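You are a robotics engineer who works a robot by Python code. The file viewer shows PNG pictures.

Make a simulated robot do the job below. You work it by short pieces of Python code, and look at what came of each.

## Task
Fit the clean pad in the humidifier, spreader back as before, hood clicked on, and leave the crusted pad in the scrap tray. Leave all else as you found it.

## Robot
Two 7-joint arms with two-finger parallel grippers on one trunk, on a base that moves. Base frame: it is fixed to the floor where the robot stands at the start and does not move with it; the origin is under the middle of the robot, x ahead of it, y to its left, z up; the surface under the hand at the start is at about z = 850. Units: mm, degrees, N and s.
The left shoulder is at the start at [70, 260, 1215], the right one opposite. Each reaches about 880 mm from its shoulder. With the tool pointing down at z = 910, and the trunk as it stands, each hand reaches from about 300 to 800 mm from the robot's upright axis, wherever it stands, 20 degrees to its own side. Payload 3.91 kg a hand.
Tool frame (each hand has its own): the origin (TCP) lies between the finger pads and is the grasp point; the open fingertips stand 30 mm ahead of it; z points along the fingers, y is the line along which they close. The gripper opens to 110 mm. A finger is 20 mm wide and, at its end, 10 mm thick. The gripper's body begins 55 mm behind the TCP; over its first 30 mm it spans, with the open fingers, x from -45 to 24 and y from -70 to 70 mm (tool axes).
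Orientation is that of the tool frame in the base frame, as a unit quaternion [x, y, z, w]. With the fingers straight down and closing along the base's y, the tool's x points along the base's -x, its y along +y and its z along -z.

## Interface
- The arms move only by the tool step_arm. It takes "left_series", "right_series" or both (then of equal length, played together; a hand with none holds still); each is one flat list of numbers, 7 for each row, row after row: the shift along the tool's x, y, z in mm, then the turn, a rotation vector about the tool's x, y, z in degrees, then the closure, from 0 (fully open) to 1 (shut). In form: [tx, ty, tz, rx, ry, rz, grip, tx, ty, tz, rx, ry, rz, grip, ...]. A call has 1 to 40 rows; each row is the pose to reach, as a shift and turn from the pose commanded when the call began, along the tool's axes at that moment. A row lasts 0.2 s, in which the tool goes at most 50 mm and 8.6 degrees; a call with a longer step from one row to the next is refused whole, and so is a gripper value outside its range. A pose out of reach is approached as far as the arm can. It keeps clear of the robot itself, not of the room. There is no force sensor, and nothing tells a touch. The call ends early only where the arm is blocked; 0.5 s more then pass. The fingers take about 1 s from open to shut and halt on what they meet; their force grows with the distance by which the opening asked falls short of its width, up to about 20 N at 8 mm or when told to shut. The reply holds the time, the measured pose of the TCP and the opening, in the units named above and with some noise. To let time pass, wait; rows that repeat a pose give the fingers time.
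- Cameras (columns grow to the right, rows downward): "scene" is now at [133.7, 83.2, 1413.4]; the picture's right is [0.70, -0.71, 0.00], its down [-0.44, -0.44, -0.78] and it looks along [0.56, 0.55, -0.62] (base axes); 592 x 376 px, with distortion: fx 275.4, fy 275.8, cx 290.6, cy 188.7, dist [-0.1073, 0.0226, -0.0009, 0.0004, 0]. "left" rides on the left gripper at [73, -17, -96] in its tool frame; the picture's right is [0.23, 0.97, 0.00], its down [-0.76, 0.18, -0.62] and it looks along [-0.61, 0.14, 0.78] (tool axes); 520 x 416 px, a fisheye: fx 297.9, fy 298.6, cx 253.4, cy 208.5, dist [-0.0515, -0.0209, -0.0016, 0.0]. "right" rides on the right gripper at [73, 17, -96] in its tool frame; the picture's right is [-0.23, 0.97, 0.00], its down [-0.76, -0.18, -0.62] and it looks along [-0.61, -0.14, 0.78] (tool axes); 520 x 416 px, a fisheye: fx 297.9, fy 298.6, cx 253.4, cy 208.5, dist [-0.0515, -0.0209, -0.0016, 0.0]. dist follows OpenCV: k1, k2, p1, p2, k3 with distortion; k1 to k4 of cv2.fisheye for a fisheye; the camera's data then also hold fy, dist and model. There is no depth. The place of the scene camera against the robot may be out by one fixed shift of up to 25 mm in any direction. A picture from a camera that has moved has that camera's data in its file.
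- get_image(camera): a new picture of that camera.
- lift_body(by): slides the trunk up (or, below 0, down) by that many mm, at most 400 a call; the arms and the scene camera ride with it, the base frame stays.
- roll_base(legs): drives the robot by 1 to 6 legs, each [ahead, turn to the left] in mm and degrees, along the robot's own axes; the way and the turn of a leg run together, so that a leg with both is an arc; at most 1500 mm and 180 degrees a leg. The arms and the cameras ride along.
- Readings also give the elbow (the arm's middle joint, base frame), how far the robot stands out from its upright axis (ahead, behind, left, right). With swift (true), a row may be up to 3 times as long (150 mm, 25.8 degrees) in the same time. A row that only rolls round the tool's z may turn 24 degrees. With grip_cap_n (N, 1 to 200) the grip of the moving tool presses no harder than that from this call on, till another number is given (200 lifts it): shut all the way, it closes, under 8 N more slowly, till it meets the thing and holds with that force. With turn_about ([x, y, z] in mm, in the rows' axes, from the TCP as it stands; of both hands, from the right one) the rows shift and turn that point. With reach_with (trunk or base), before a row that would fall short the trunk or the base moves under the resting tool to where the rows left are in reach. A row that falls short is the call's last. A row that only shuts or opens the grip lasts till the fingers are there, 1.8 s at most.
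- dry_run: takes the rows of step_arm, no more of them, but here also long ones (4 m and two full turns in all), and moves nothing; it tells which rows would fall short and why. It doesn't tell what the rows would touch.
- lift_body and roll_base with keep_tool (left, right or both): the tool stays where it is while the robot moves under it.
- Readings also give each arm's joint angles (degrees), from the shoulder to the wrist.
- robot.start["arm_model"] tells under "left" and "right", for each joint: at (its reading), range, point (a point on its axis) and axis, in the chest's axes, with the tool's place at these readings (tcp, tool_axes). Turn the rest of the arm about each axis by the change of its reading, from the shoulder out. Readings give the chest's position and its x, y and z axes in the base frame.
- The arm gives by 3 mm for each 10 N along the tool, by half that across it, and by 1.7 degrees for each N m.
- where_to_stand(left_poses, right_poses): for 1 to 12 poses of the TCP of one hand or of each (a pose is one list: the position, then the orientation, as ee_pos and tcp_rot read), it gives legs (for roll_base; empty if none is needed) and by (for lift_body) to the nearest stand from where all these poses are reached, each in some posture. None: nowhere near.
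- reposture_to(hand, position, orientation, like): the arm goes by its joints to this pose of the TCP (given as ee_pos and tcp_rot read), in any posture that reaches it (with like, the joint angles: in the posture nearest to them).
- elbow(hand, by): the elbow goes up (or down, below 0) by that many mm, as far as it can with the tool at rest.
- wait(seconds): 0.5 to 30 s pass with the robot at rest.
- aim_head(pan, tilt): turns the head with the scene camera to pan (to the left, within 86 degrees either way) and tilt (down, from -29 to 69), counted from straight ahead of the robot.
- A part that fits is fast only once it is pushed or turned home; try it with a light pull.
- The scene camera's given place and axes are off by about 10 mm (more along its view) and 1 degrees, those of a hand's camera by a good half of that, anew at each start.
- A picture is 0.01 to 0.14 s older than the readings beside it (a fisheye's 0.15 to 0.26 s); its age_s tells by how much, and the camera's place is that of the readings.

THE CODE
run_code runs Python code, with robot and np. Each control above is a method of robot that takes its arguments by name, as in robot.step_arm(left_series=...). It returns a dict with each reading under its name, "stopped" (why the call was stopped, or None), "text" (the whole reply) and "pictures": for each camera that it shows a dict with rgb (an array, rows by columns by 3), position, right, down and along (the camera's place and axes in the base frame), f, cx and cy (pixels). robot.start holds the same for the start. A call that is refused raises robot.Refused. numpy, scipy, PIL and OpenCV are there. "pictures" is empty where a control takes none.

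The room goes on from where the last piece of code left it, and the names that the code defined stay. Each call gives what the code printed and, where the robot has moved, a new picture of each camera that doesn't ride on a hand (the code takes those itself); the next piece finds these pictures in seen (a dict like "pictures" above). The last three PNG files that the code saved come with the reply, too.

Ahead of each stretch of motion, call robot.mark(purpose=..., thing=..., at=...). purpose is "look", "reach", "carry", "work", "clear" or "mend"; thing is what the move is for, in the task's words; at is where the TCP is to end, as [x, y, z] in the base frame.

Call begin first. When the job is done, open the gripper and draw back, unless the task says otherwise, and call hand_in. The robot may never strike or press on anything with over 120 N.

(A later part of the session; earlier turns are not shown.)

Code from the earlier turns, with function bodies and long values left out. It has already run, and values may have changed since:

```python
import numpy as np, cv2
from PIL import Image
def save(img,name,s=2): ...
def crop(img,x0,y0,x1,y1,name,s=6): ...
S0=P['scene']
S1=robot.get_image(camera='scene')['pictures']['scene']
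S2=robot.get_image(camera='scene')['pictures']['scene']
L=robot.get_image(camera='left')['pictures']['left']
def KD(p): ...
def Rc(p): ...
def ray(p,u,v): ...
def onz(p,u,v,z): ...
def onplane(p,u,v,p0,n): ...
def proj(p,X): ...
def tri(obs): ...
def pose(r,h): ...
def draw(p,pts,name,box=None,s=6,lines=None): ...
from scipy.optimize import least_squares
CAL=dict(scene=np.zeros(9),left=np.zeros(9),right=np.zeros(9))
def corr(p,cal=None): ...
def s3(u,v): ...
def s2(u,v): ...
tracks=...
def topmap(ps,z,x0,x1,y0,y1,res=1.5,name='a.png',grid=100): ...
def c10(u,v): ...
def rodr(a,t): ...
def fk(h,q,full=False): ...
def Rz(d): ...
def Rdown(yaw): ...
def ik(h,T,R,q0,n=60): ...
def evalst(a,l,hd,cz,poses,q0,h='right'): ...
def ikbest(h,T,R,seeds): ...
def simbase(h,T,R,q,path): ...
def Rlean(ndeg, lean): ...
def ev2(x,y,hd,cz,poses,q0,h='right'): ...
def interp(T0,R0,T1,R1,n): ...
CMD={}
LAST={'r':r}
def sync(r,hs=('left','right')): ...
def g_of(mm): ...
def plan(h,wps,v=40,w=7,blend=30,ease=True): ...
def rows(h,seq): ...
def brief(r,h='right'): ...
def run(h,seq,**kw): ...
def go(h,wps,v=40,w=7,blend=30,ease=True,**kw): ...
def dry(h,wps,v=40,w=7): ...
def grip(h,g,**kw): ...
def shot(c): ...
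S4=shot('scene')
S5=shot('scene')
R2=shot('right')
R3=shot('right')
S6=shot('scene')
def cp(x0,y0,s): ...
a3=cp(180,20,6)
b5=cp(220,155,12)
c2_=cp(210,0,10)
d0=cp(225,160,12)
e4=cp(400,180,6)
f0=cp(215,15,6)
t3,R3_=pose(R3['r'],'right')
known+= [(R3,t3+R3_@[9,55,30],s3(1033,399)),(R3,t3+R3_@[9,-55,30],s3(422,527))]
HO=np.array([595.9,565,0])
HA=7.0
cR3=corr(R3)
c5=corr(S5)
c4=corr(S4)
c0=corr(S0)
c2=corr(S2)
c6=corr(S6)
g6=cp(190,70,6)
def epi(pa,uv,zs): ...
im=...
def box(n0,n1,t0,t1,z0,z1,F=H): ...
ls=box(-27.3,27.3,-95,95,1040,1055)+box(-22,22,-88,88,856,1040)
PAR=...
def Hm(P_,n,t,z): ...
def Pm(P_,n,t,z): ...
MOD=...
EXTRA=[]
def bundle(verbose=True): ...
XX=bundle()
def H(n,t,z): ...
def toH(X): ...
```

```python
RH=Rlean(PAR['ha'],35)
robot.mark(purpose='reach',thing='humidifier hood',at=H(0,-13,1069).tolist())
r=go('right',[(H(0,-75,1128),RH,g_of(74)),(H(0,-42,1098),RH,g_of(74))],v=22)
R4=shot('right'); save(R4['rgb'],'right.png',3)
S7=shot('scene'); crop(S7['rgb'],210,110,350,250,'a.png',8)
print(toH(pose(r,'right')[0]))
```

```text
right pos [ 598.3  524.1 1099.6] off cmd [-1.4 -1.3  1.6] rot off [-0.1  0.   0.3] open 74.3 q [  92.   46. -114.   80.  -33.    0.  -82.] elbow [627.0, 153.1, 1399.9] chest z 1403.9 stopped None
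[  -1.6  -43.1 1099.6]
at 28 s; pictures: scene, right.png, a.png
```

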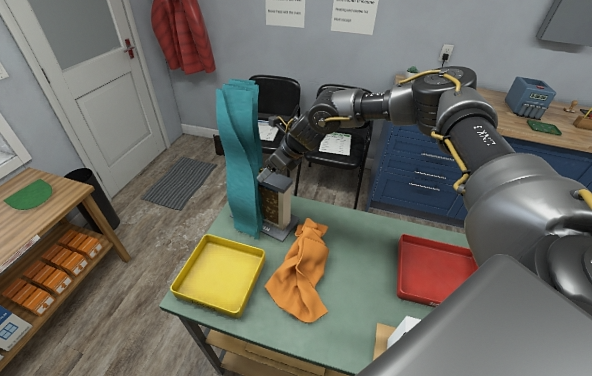

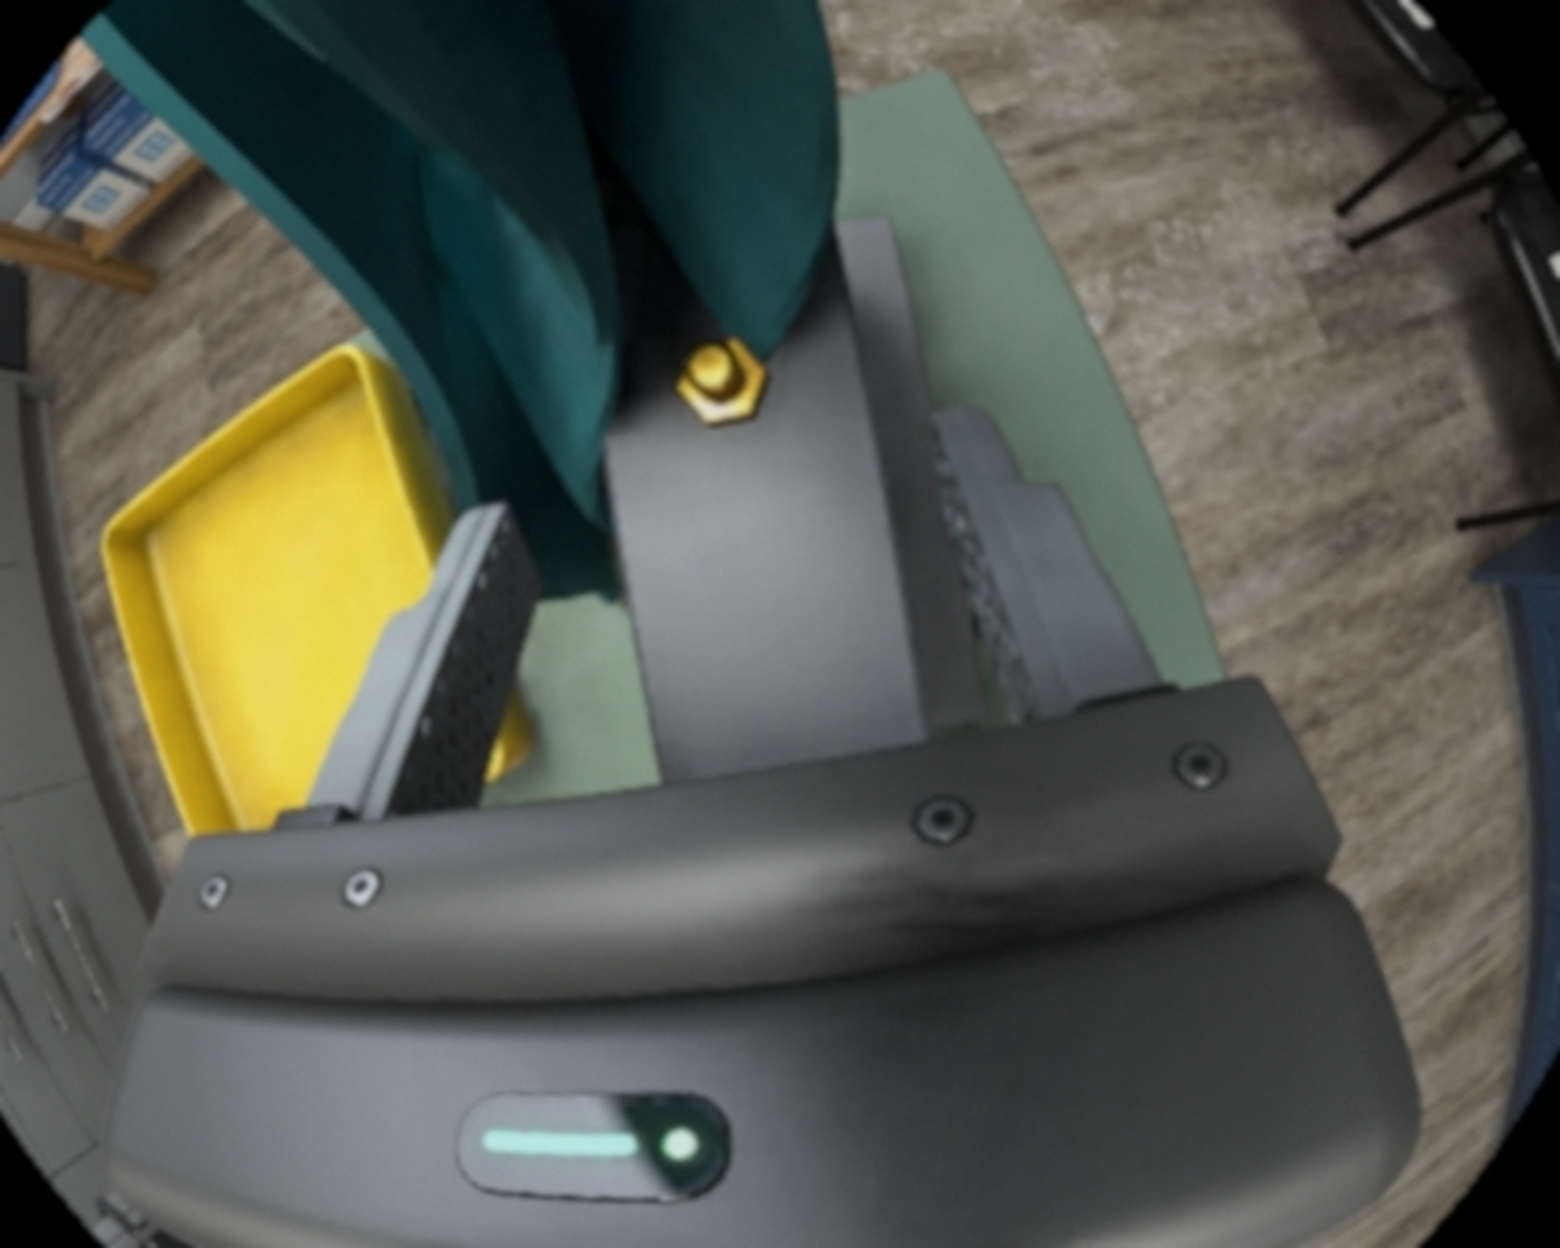

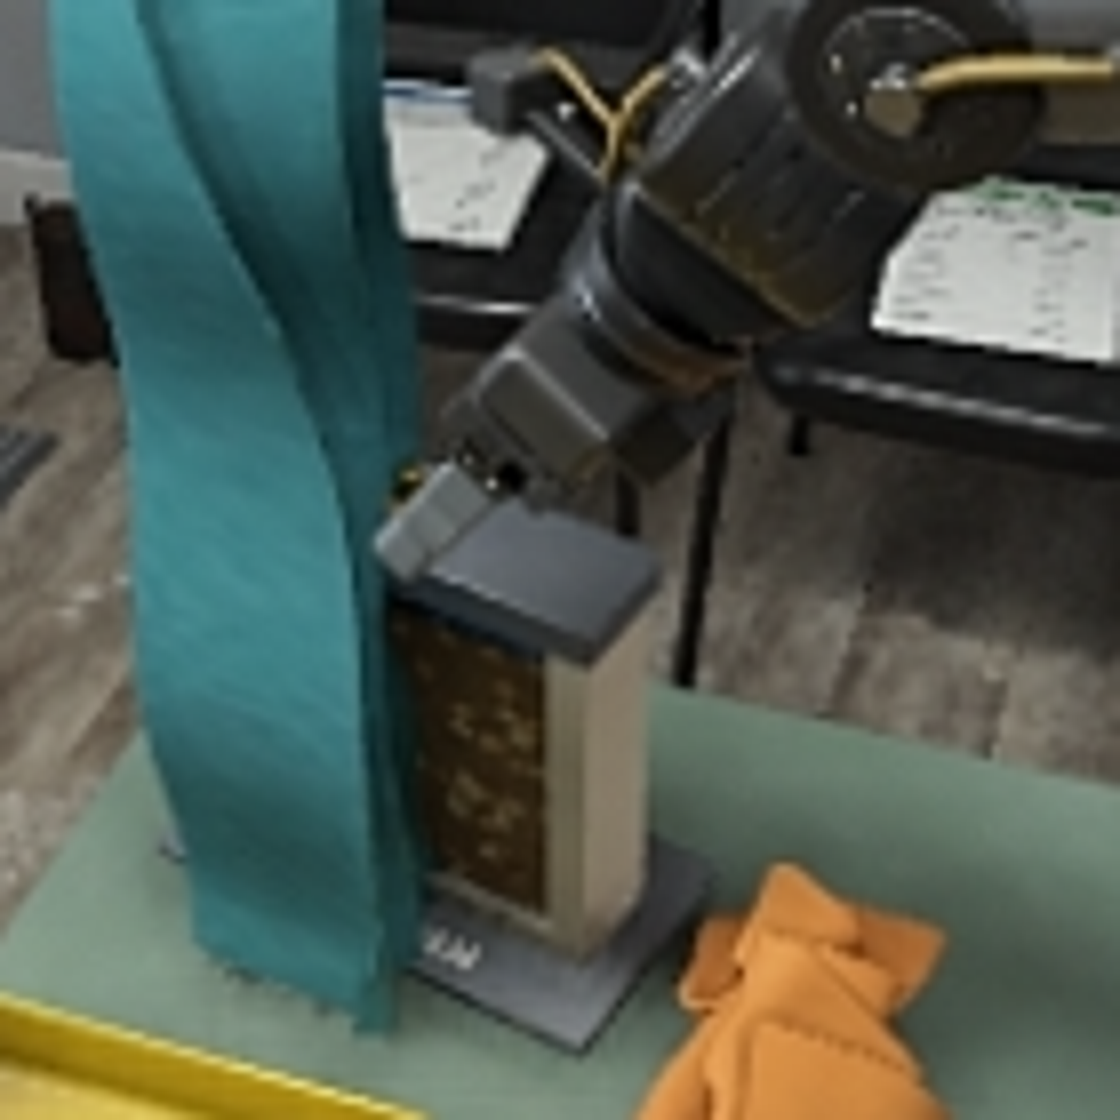

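```python
cR4=corr(R4)
print('knob',toH(onz(cR4,*s3(712,368),1070.4)),'nut',toH(onz(cR4,*s3(722,381),1058)))
print('front',[toH(onz(cR4,*s3(*uv),1054)) for uv in [(607,460),(632,610),(663,775)]],'back',[toH(onz(cR4,*s3(*uv),1054)) for uv in [(838,250),(886,480),(927,735)]])
t4,R4_=pose(R4['r'],'right')
print('tips',[proj(cR4,t4+R4_@[9,s*37.1,30])[0]*3+1 for s in (1,-1)])
print('fold2 edge at hood level',[toH(onz(cR4,*s3(600,470),z)) for z in (1054,1040,1025)],[toH(onz(cR4,*s3(500,350),z)) for z in (1054,1040,1025)])
print('fold1 edge',[toH(onz(cR4,*s3(470,480),z)) for z in (1070,1054,1040,1025)])
```

```text
knob [  -0.2   -1.3 1070.4] nut [  -0.3   -1.2 1058. ]
front [array([ -26.6,  -11. , 1054. ]), array([ -26.8,  -41.6, 1054. ]), array([ -27. ,  -75.3, 1054. ])] back [array([  27.1,   22.6, 1054. ]), array([  27. ,  -25.7, 1054. ]), array([  26.4,  -75.7, 1054. ])]
tips [array([930.3, 413.1]), array([507.5, 501.9])]
fold2 edge at hood level [array([ -28.4,  -12.7, 1054. ]), array([ -32.4,  -10.3, 1040. ]), array([ -36.6,   -7.8, 1025. ])] [array([ -46.4,   18.2, 1054. ]), array([ -51.8,   23. , 1040. ]), array([ -57.7,   28.2, 1025. ])]
fold1 edge [array([ -50.1,  -11.3, 1070. ]), array([ -57.3,   -8.2, 1054. ]), array([ -63.7,   -5.4, 1040. ]), array([ -70.5,   -2.5, 1025. ])]
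at 28 s; pictures: none, as the robot has not moved
```

```python
r=go('right',[(H(0,-17,1069.5),RH,g_of(70))],v=9)
R5=shot('right'); save(R5['rgb'],'right.png',2)
S8=shot('scene'); crop(S8['rgb'],210,110,350,250,'a.png',8)
print(toH(pose(r,'right')[0]))
```

```text
right pos [ 597.4  548.9 1071. ] off cmd [ 0.6 -1.3  1.5] rot off [ 0.   0.1 -0.2] open 70.4 q [  88.   41. -114.   73.  -31.    2.  -83.] elbow [611.5, 180.3, 1383.0] chest z 1403.9 stopped None
[   0.4  -18.4 1071. ]
at 30 s; pictures: scene, right.png, a.png
```

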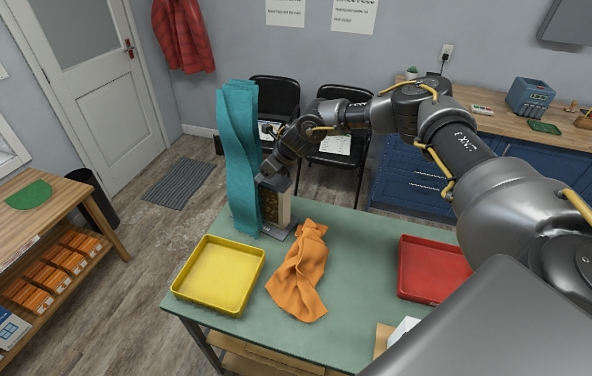

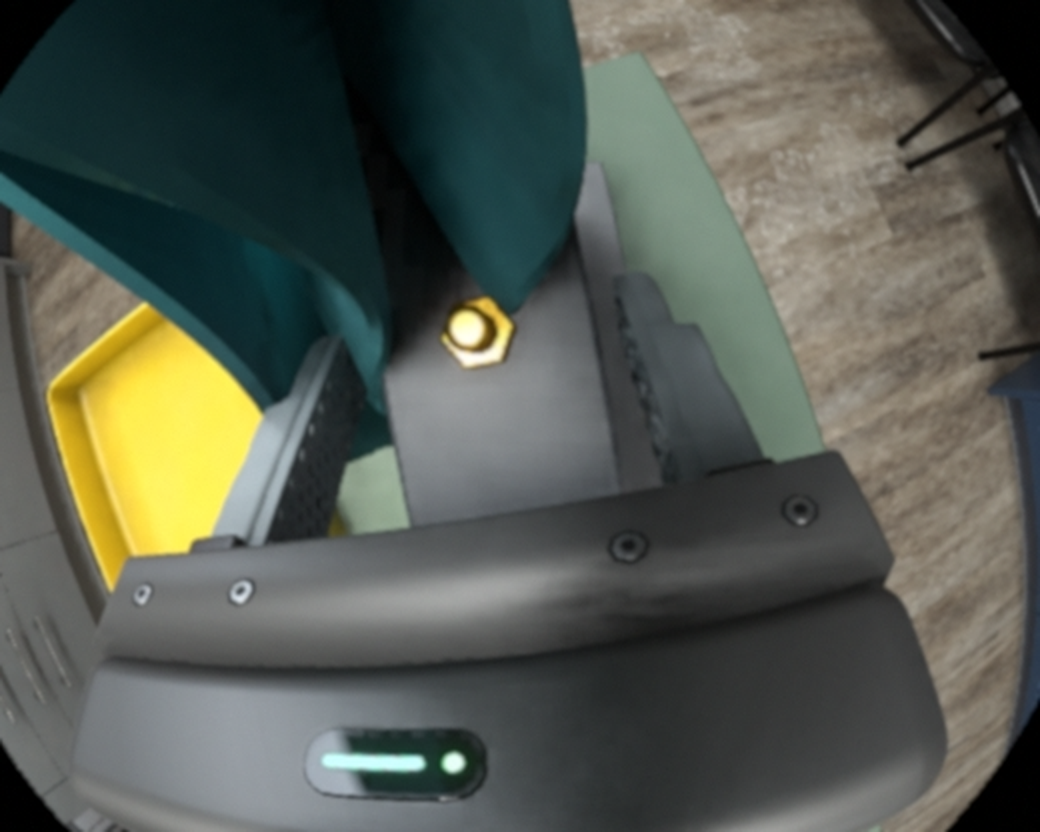

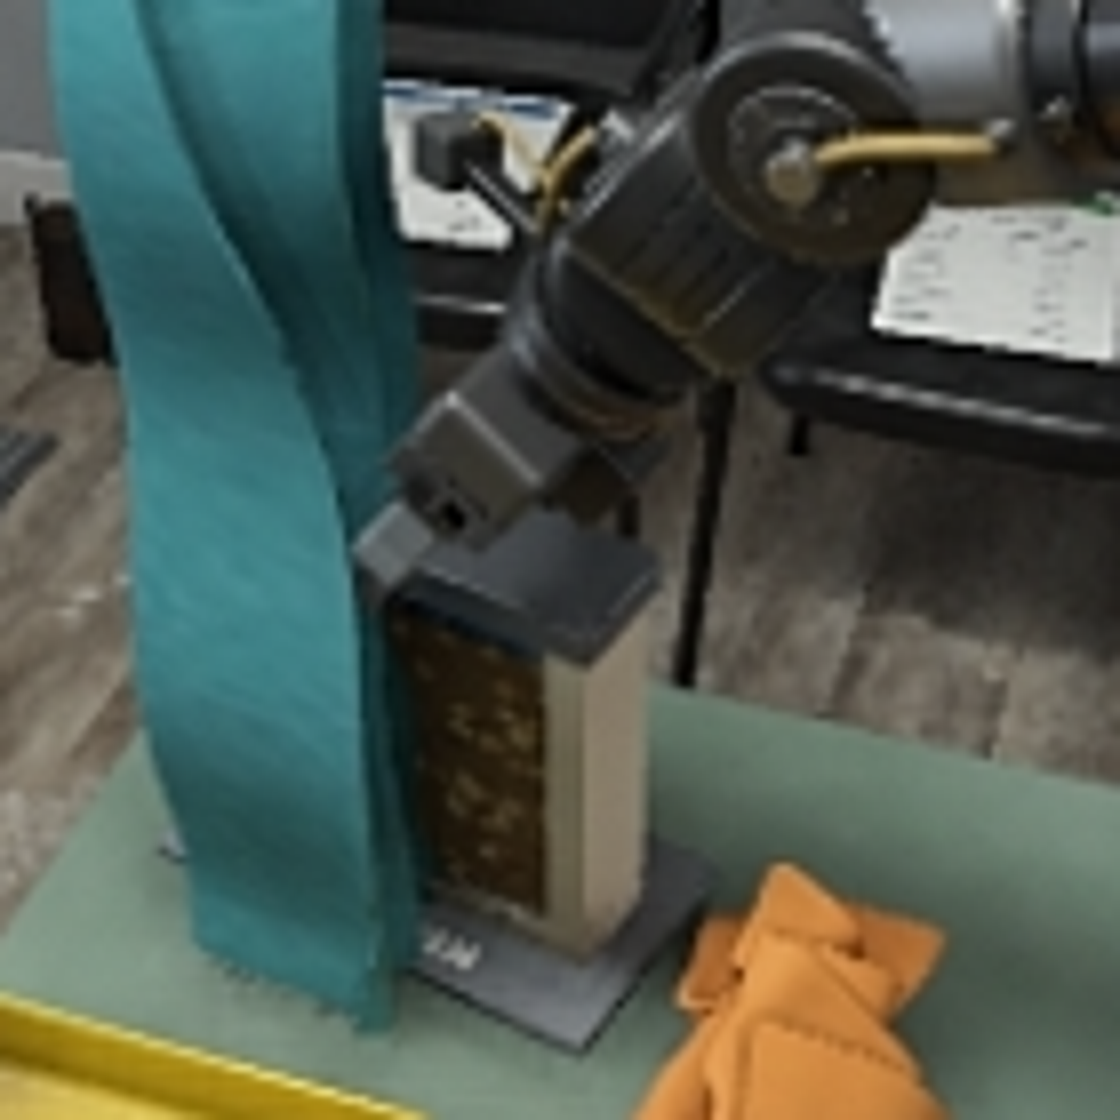

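```python
robot.mark(purpose='work',thing='humidifier hood',at=H(0,-17,1081).tolist())
r=grip('right',1.0)
R6=shot('right'); HOODG=pose(r,'right'); print(toH(HOODG[0]))
assert 48<r['right_opening']<58
r=go('right',[(H(0,-17,1081),RH)],v=4)
R7=shot('right'); Image.fromarray(np.hstack([cv2.resize(p['rgb'][:330,80:430],None,fx=2.4,fy=2.4,interpolation=cv2.INTER_CUBIC) for p in (R6,R7)])).save('right.png')
S9=shot('scene'); crop(S9['rgb'],210,110,350,250,'a.png',8)
print(toH(pose(r,'right')[0]))
```

```text
right pos [ 598.   549.6 1070.2] off cmd [ 1.2 -0.6  0.7] rot off [ 0.  -0.  -0.3] open 55.6 q [  88.   41. -114.   72.  -31.    2.  -83.] elbow [611.5, 180.3, 1383.0] chest z 1405.0 stopped None
[   1.1  -17.8 1070.2]
right pos [ 597.6  549.5 1080.7] off cmd [ 0.8 -0.7 -0.3] rot off [-0.2 -0.  -0.1] open 55.6 q [  89.   41. -113.   73.  -32.    2.  -82.] elbow [614.2, 180.0, 1391.1] chest z 1405.2 stopped None
[   0.7  -17.8 1080.7]
at 32 s; pictures: scene, right.png, a.png
```

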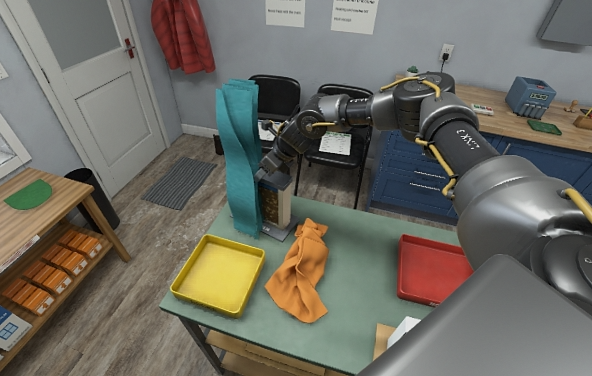

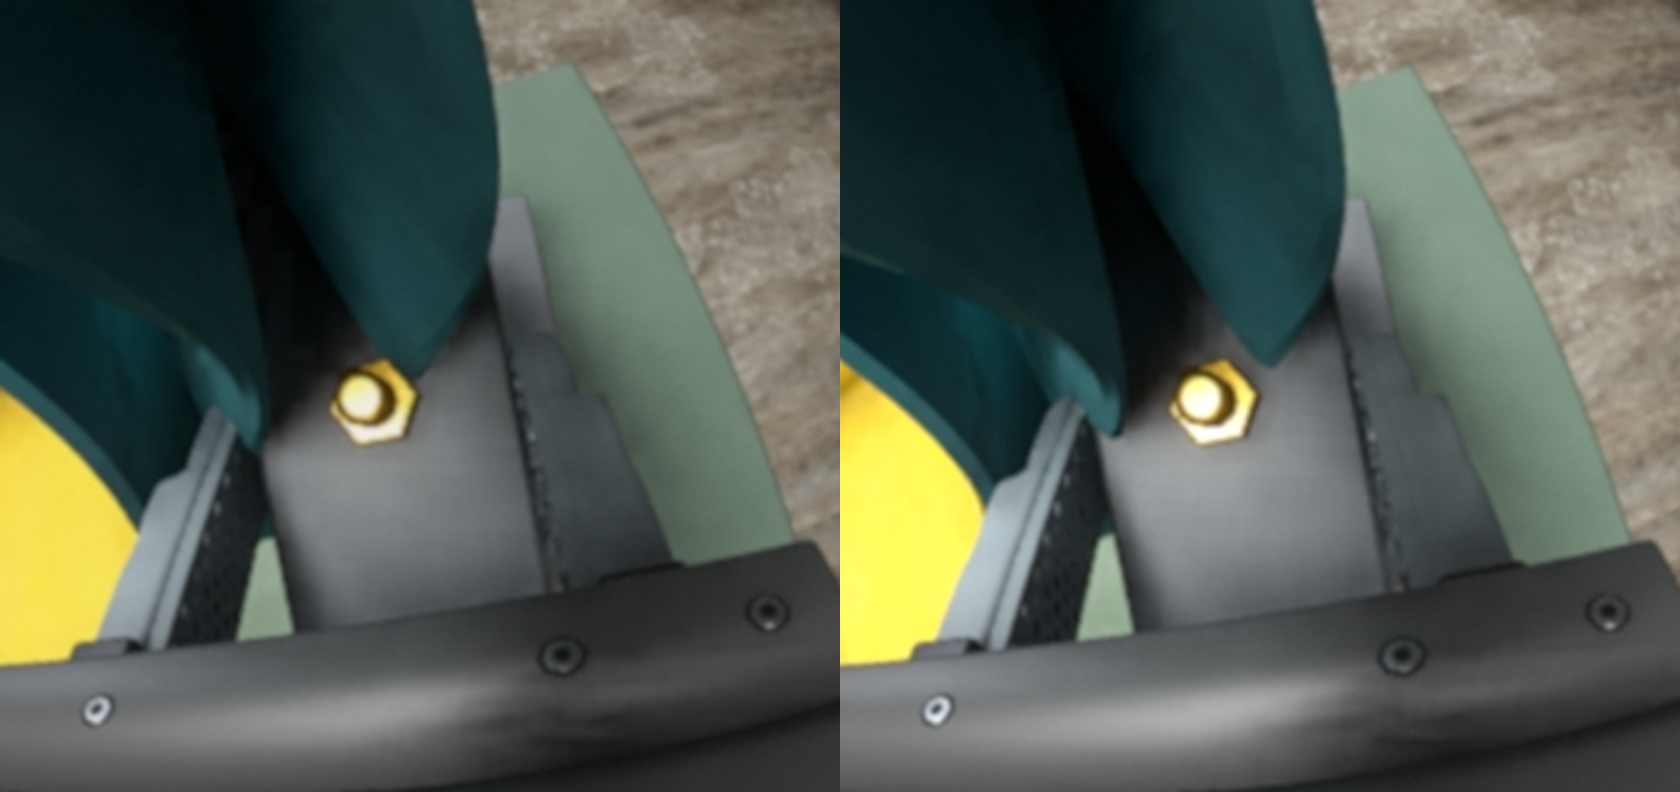

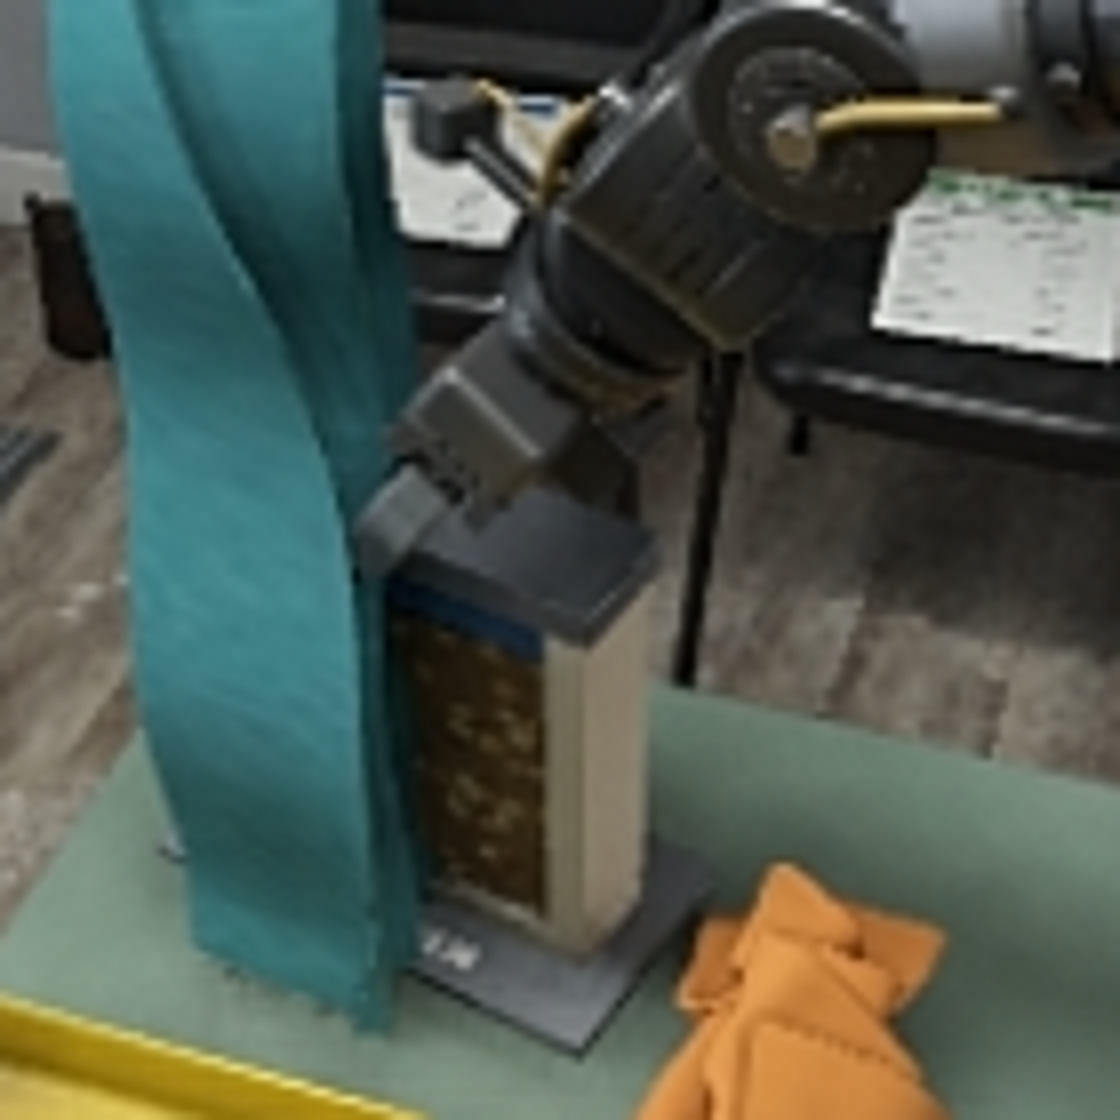

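```python
topmap([corr(S5)],850,350,950,-200,560,0.8,'a.png',50)
```

```text
at 32 s; pictures: a.png
```

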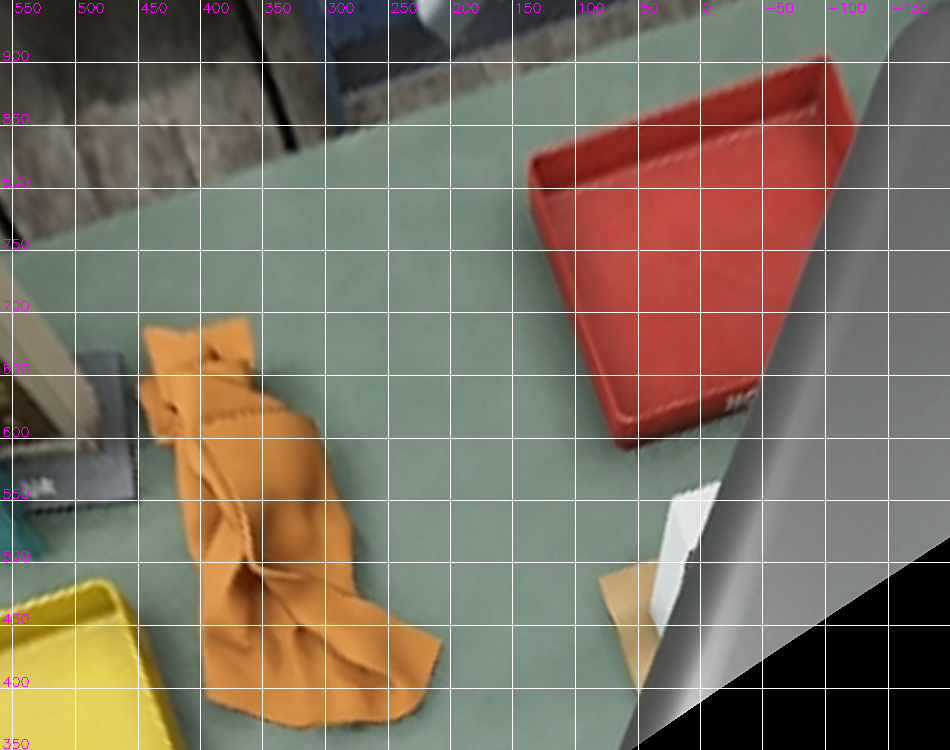

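```python
HP=np.array([727,228,881.])
wp=[(H(0,-17,1112),RH),(H(45,-235,1112),RH),(HP+[0,0,70],RH),(HP+[0,0,8],RH)]
t=dry('right',wp,v=38)
robot.mark(purpose='carry',thing='humidifier hood',at=HP.tolist())
if 'every row' in t['text']:
    r=go('right',wp,v=38,blend=25)
R8=shot('right'); save(R8['rgb'],'right.png',2)
S10=shot('scene'); crop(S10['rgb'],210,130,430,300,'a.png',6)
```

```text
every row is in reach
right pos [727.2 226.4 889.7] off cmd [ 0.2 -1.6  0.7] rot off [-0.1  0.   0.3] open 55.6 q [  58.   69. -120.   72.    5.   15. -103.] elbow [656.1, -22.3, 1312.4] chest z 1407.6 stopped None
at 36 s; pictures: scene, right.png, a.png
```

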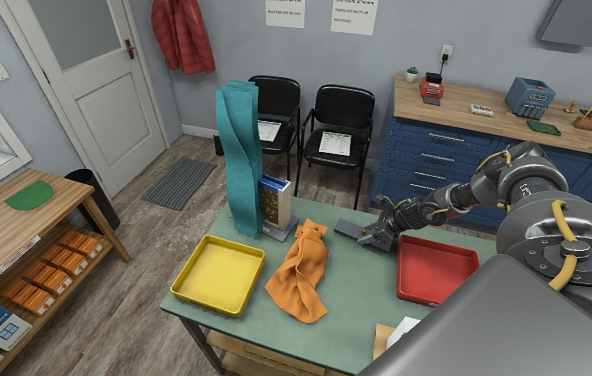

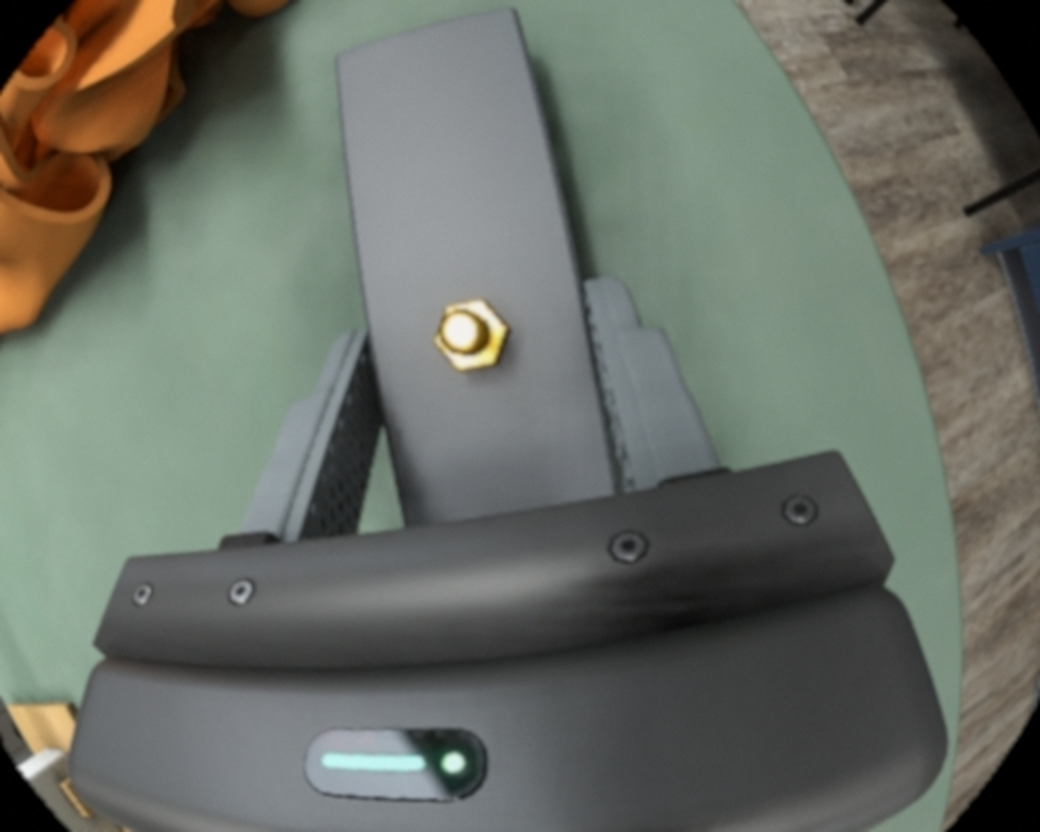

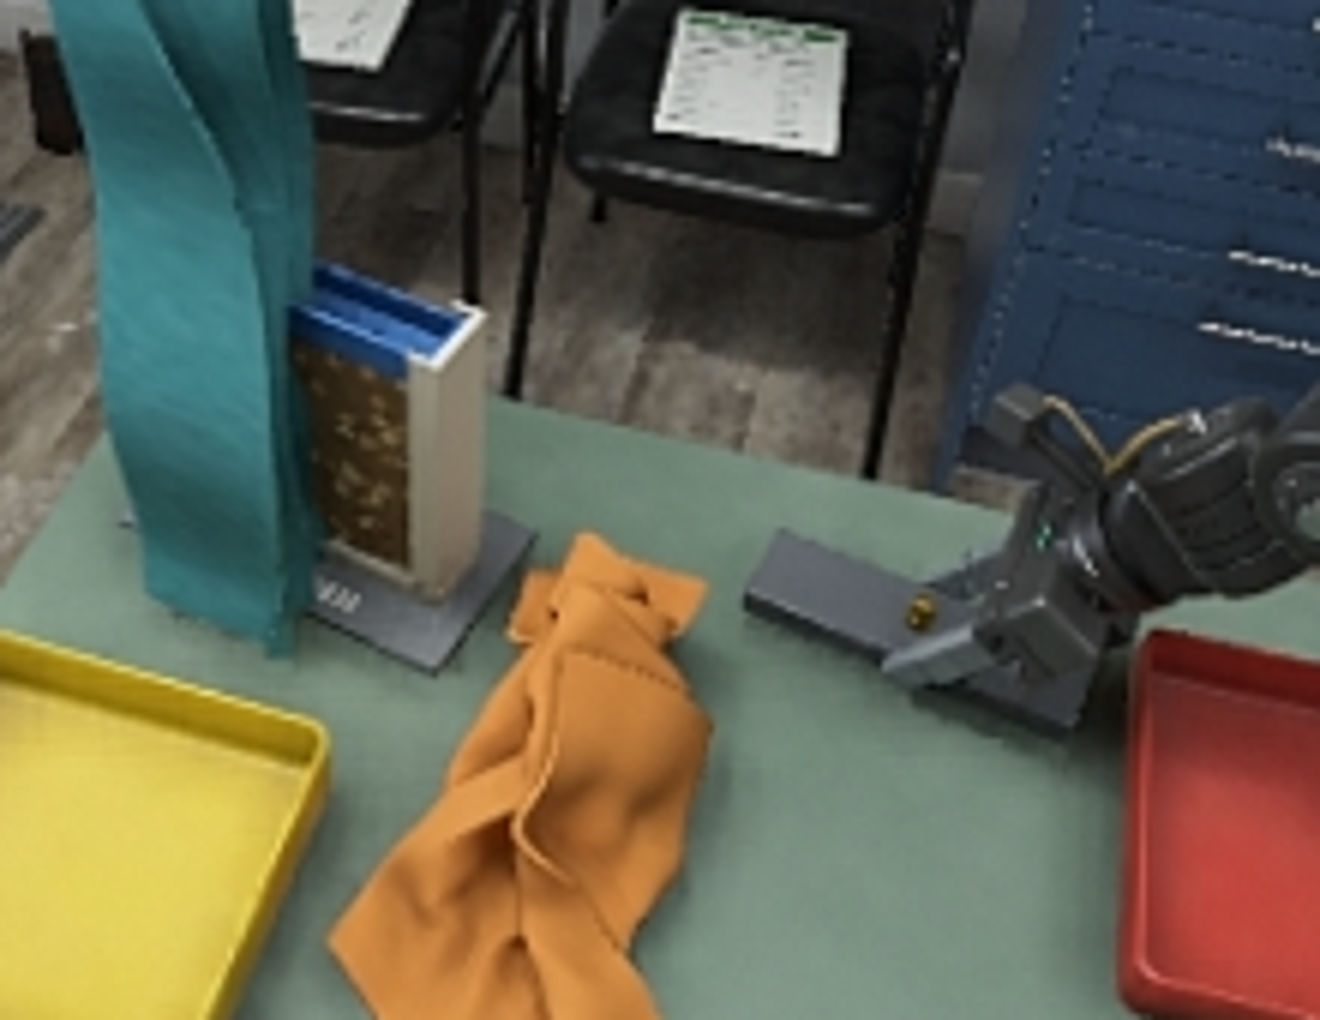

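```python
r=go('right',[(HP+[0,0,-1],RH)],v=5)
R9=shot('right')
Image.fromarray(np.hstack([cv2.resize(p['rgb'][:330,80:430],None,fx=2.4,fy=2.4,interpolation=cv2.INTER_CUBIC) for p in (R8,R9)])).save('right.png')
crop(S10['rgb'],245,160,305,215,'a.png',16)
```

```text
right pos [727.8 227.7 881.3] off cmd [ 0.8 -0.3  1.3] rot off [-0.1 -0.   0.2] open 55.6 q [  57.   68. -120.   70.    6.   15. -103.] elbow [654.2, -19.4, 1300.6] chest z 1407.6 stopped None
at 37 s; pictures: scene, right.png, a.png
```

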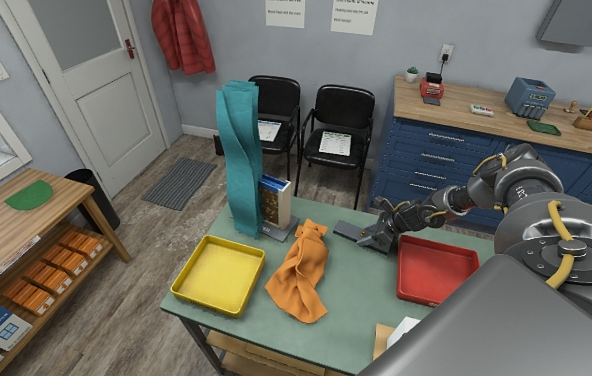

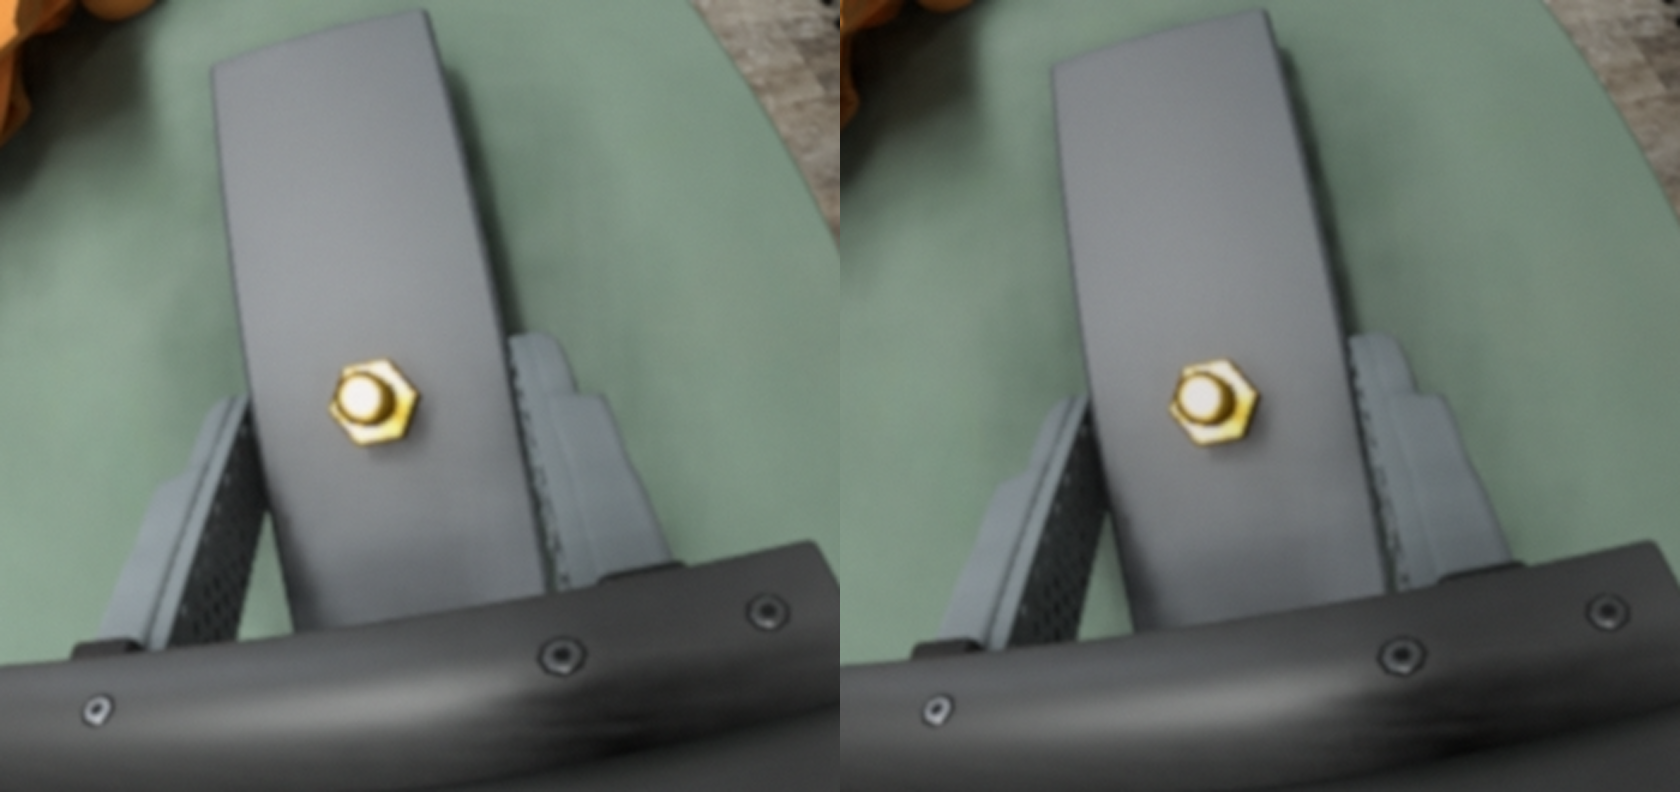

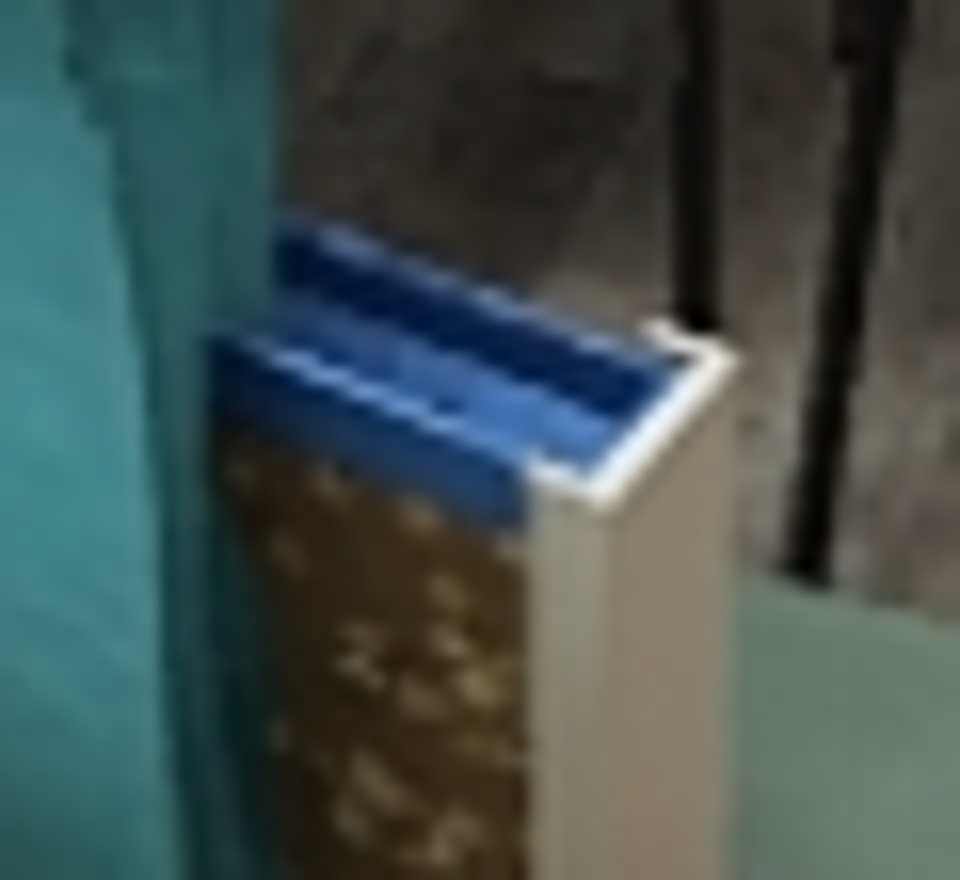

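```python
HOODP=pose(LAST['r'],'right'); HOODPC=CMD['right'][0].copy()
robot.mark(purpose='clear',thing='humidifier hood',at=(HP+[0,0,60]).tolist())
r=grip('right',g_of(72))
R10=shot('right')
Image.fromarray(np.hstack([cv2.resize(p['rgb'][:330,80:430],None,fx=2.4,fy=2.4,interpolation=cv2.INTER_CUBIC) for p in (R9,R10)])).save('b.png')
robot.mark(purpose='reach',thing='spreader',at=H(0,-17,1052).tolist())
r=go('right',[(HP+[0,0,70],RH),(H(30,-190,1100),RH,g_of(66)),(H(0,-85,1105),RH,g_of(60))],v=40,blend=35)
R11=shot('right'); save(R11['rgb'],'right.png',3)
S11=shot('scene'); crop(S11['rgb'],210,130,430,300,'a.png',6)
```

```text
right pos [727.8 228.  881.4] off cmd [0.8 0.  1.4] rot off [-0.   0.   0.4] open 71.5 q [  57.   67. -120.   70.    6.   15. -103.] elbow [652.3, -19.1, 1301.5] chest z 1407.6 stopped None
right pos [ 603.8  480.2 1106.8] off cmd [-0.8 -2.5  1.8] rot off [-0.  -0.3 -0.1] open 59.9 q [  92.   53. -112.   89.  -36.   -4.  -83.] elbow [643.7, 111.3, 1405.9] chest z 1405.7 stopped None
at 41 s; pictures: scene, b.png, right.png, a.png
```

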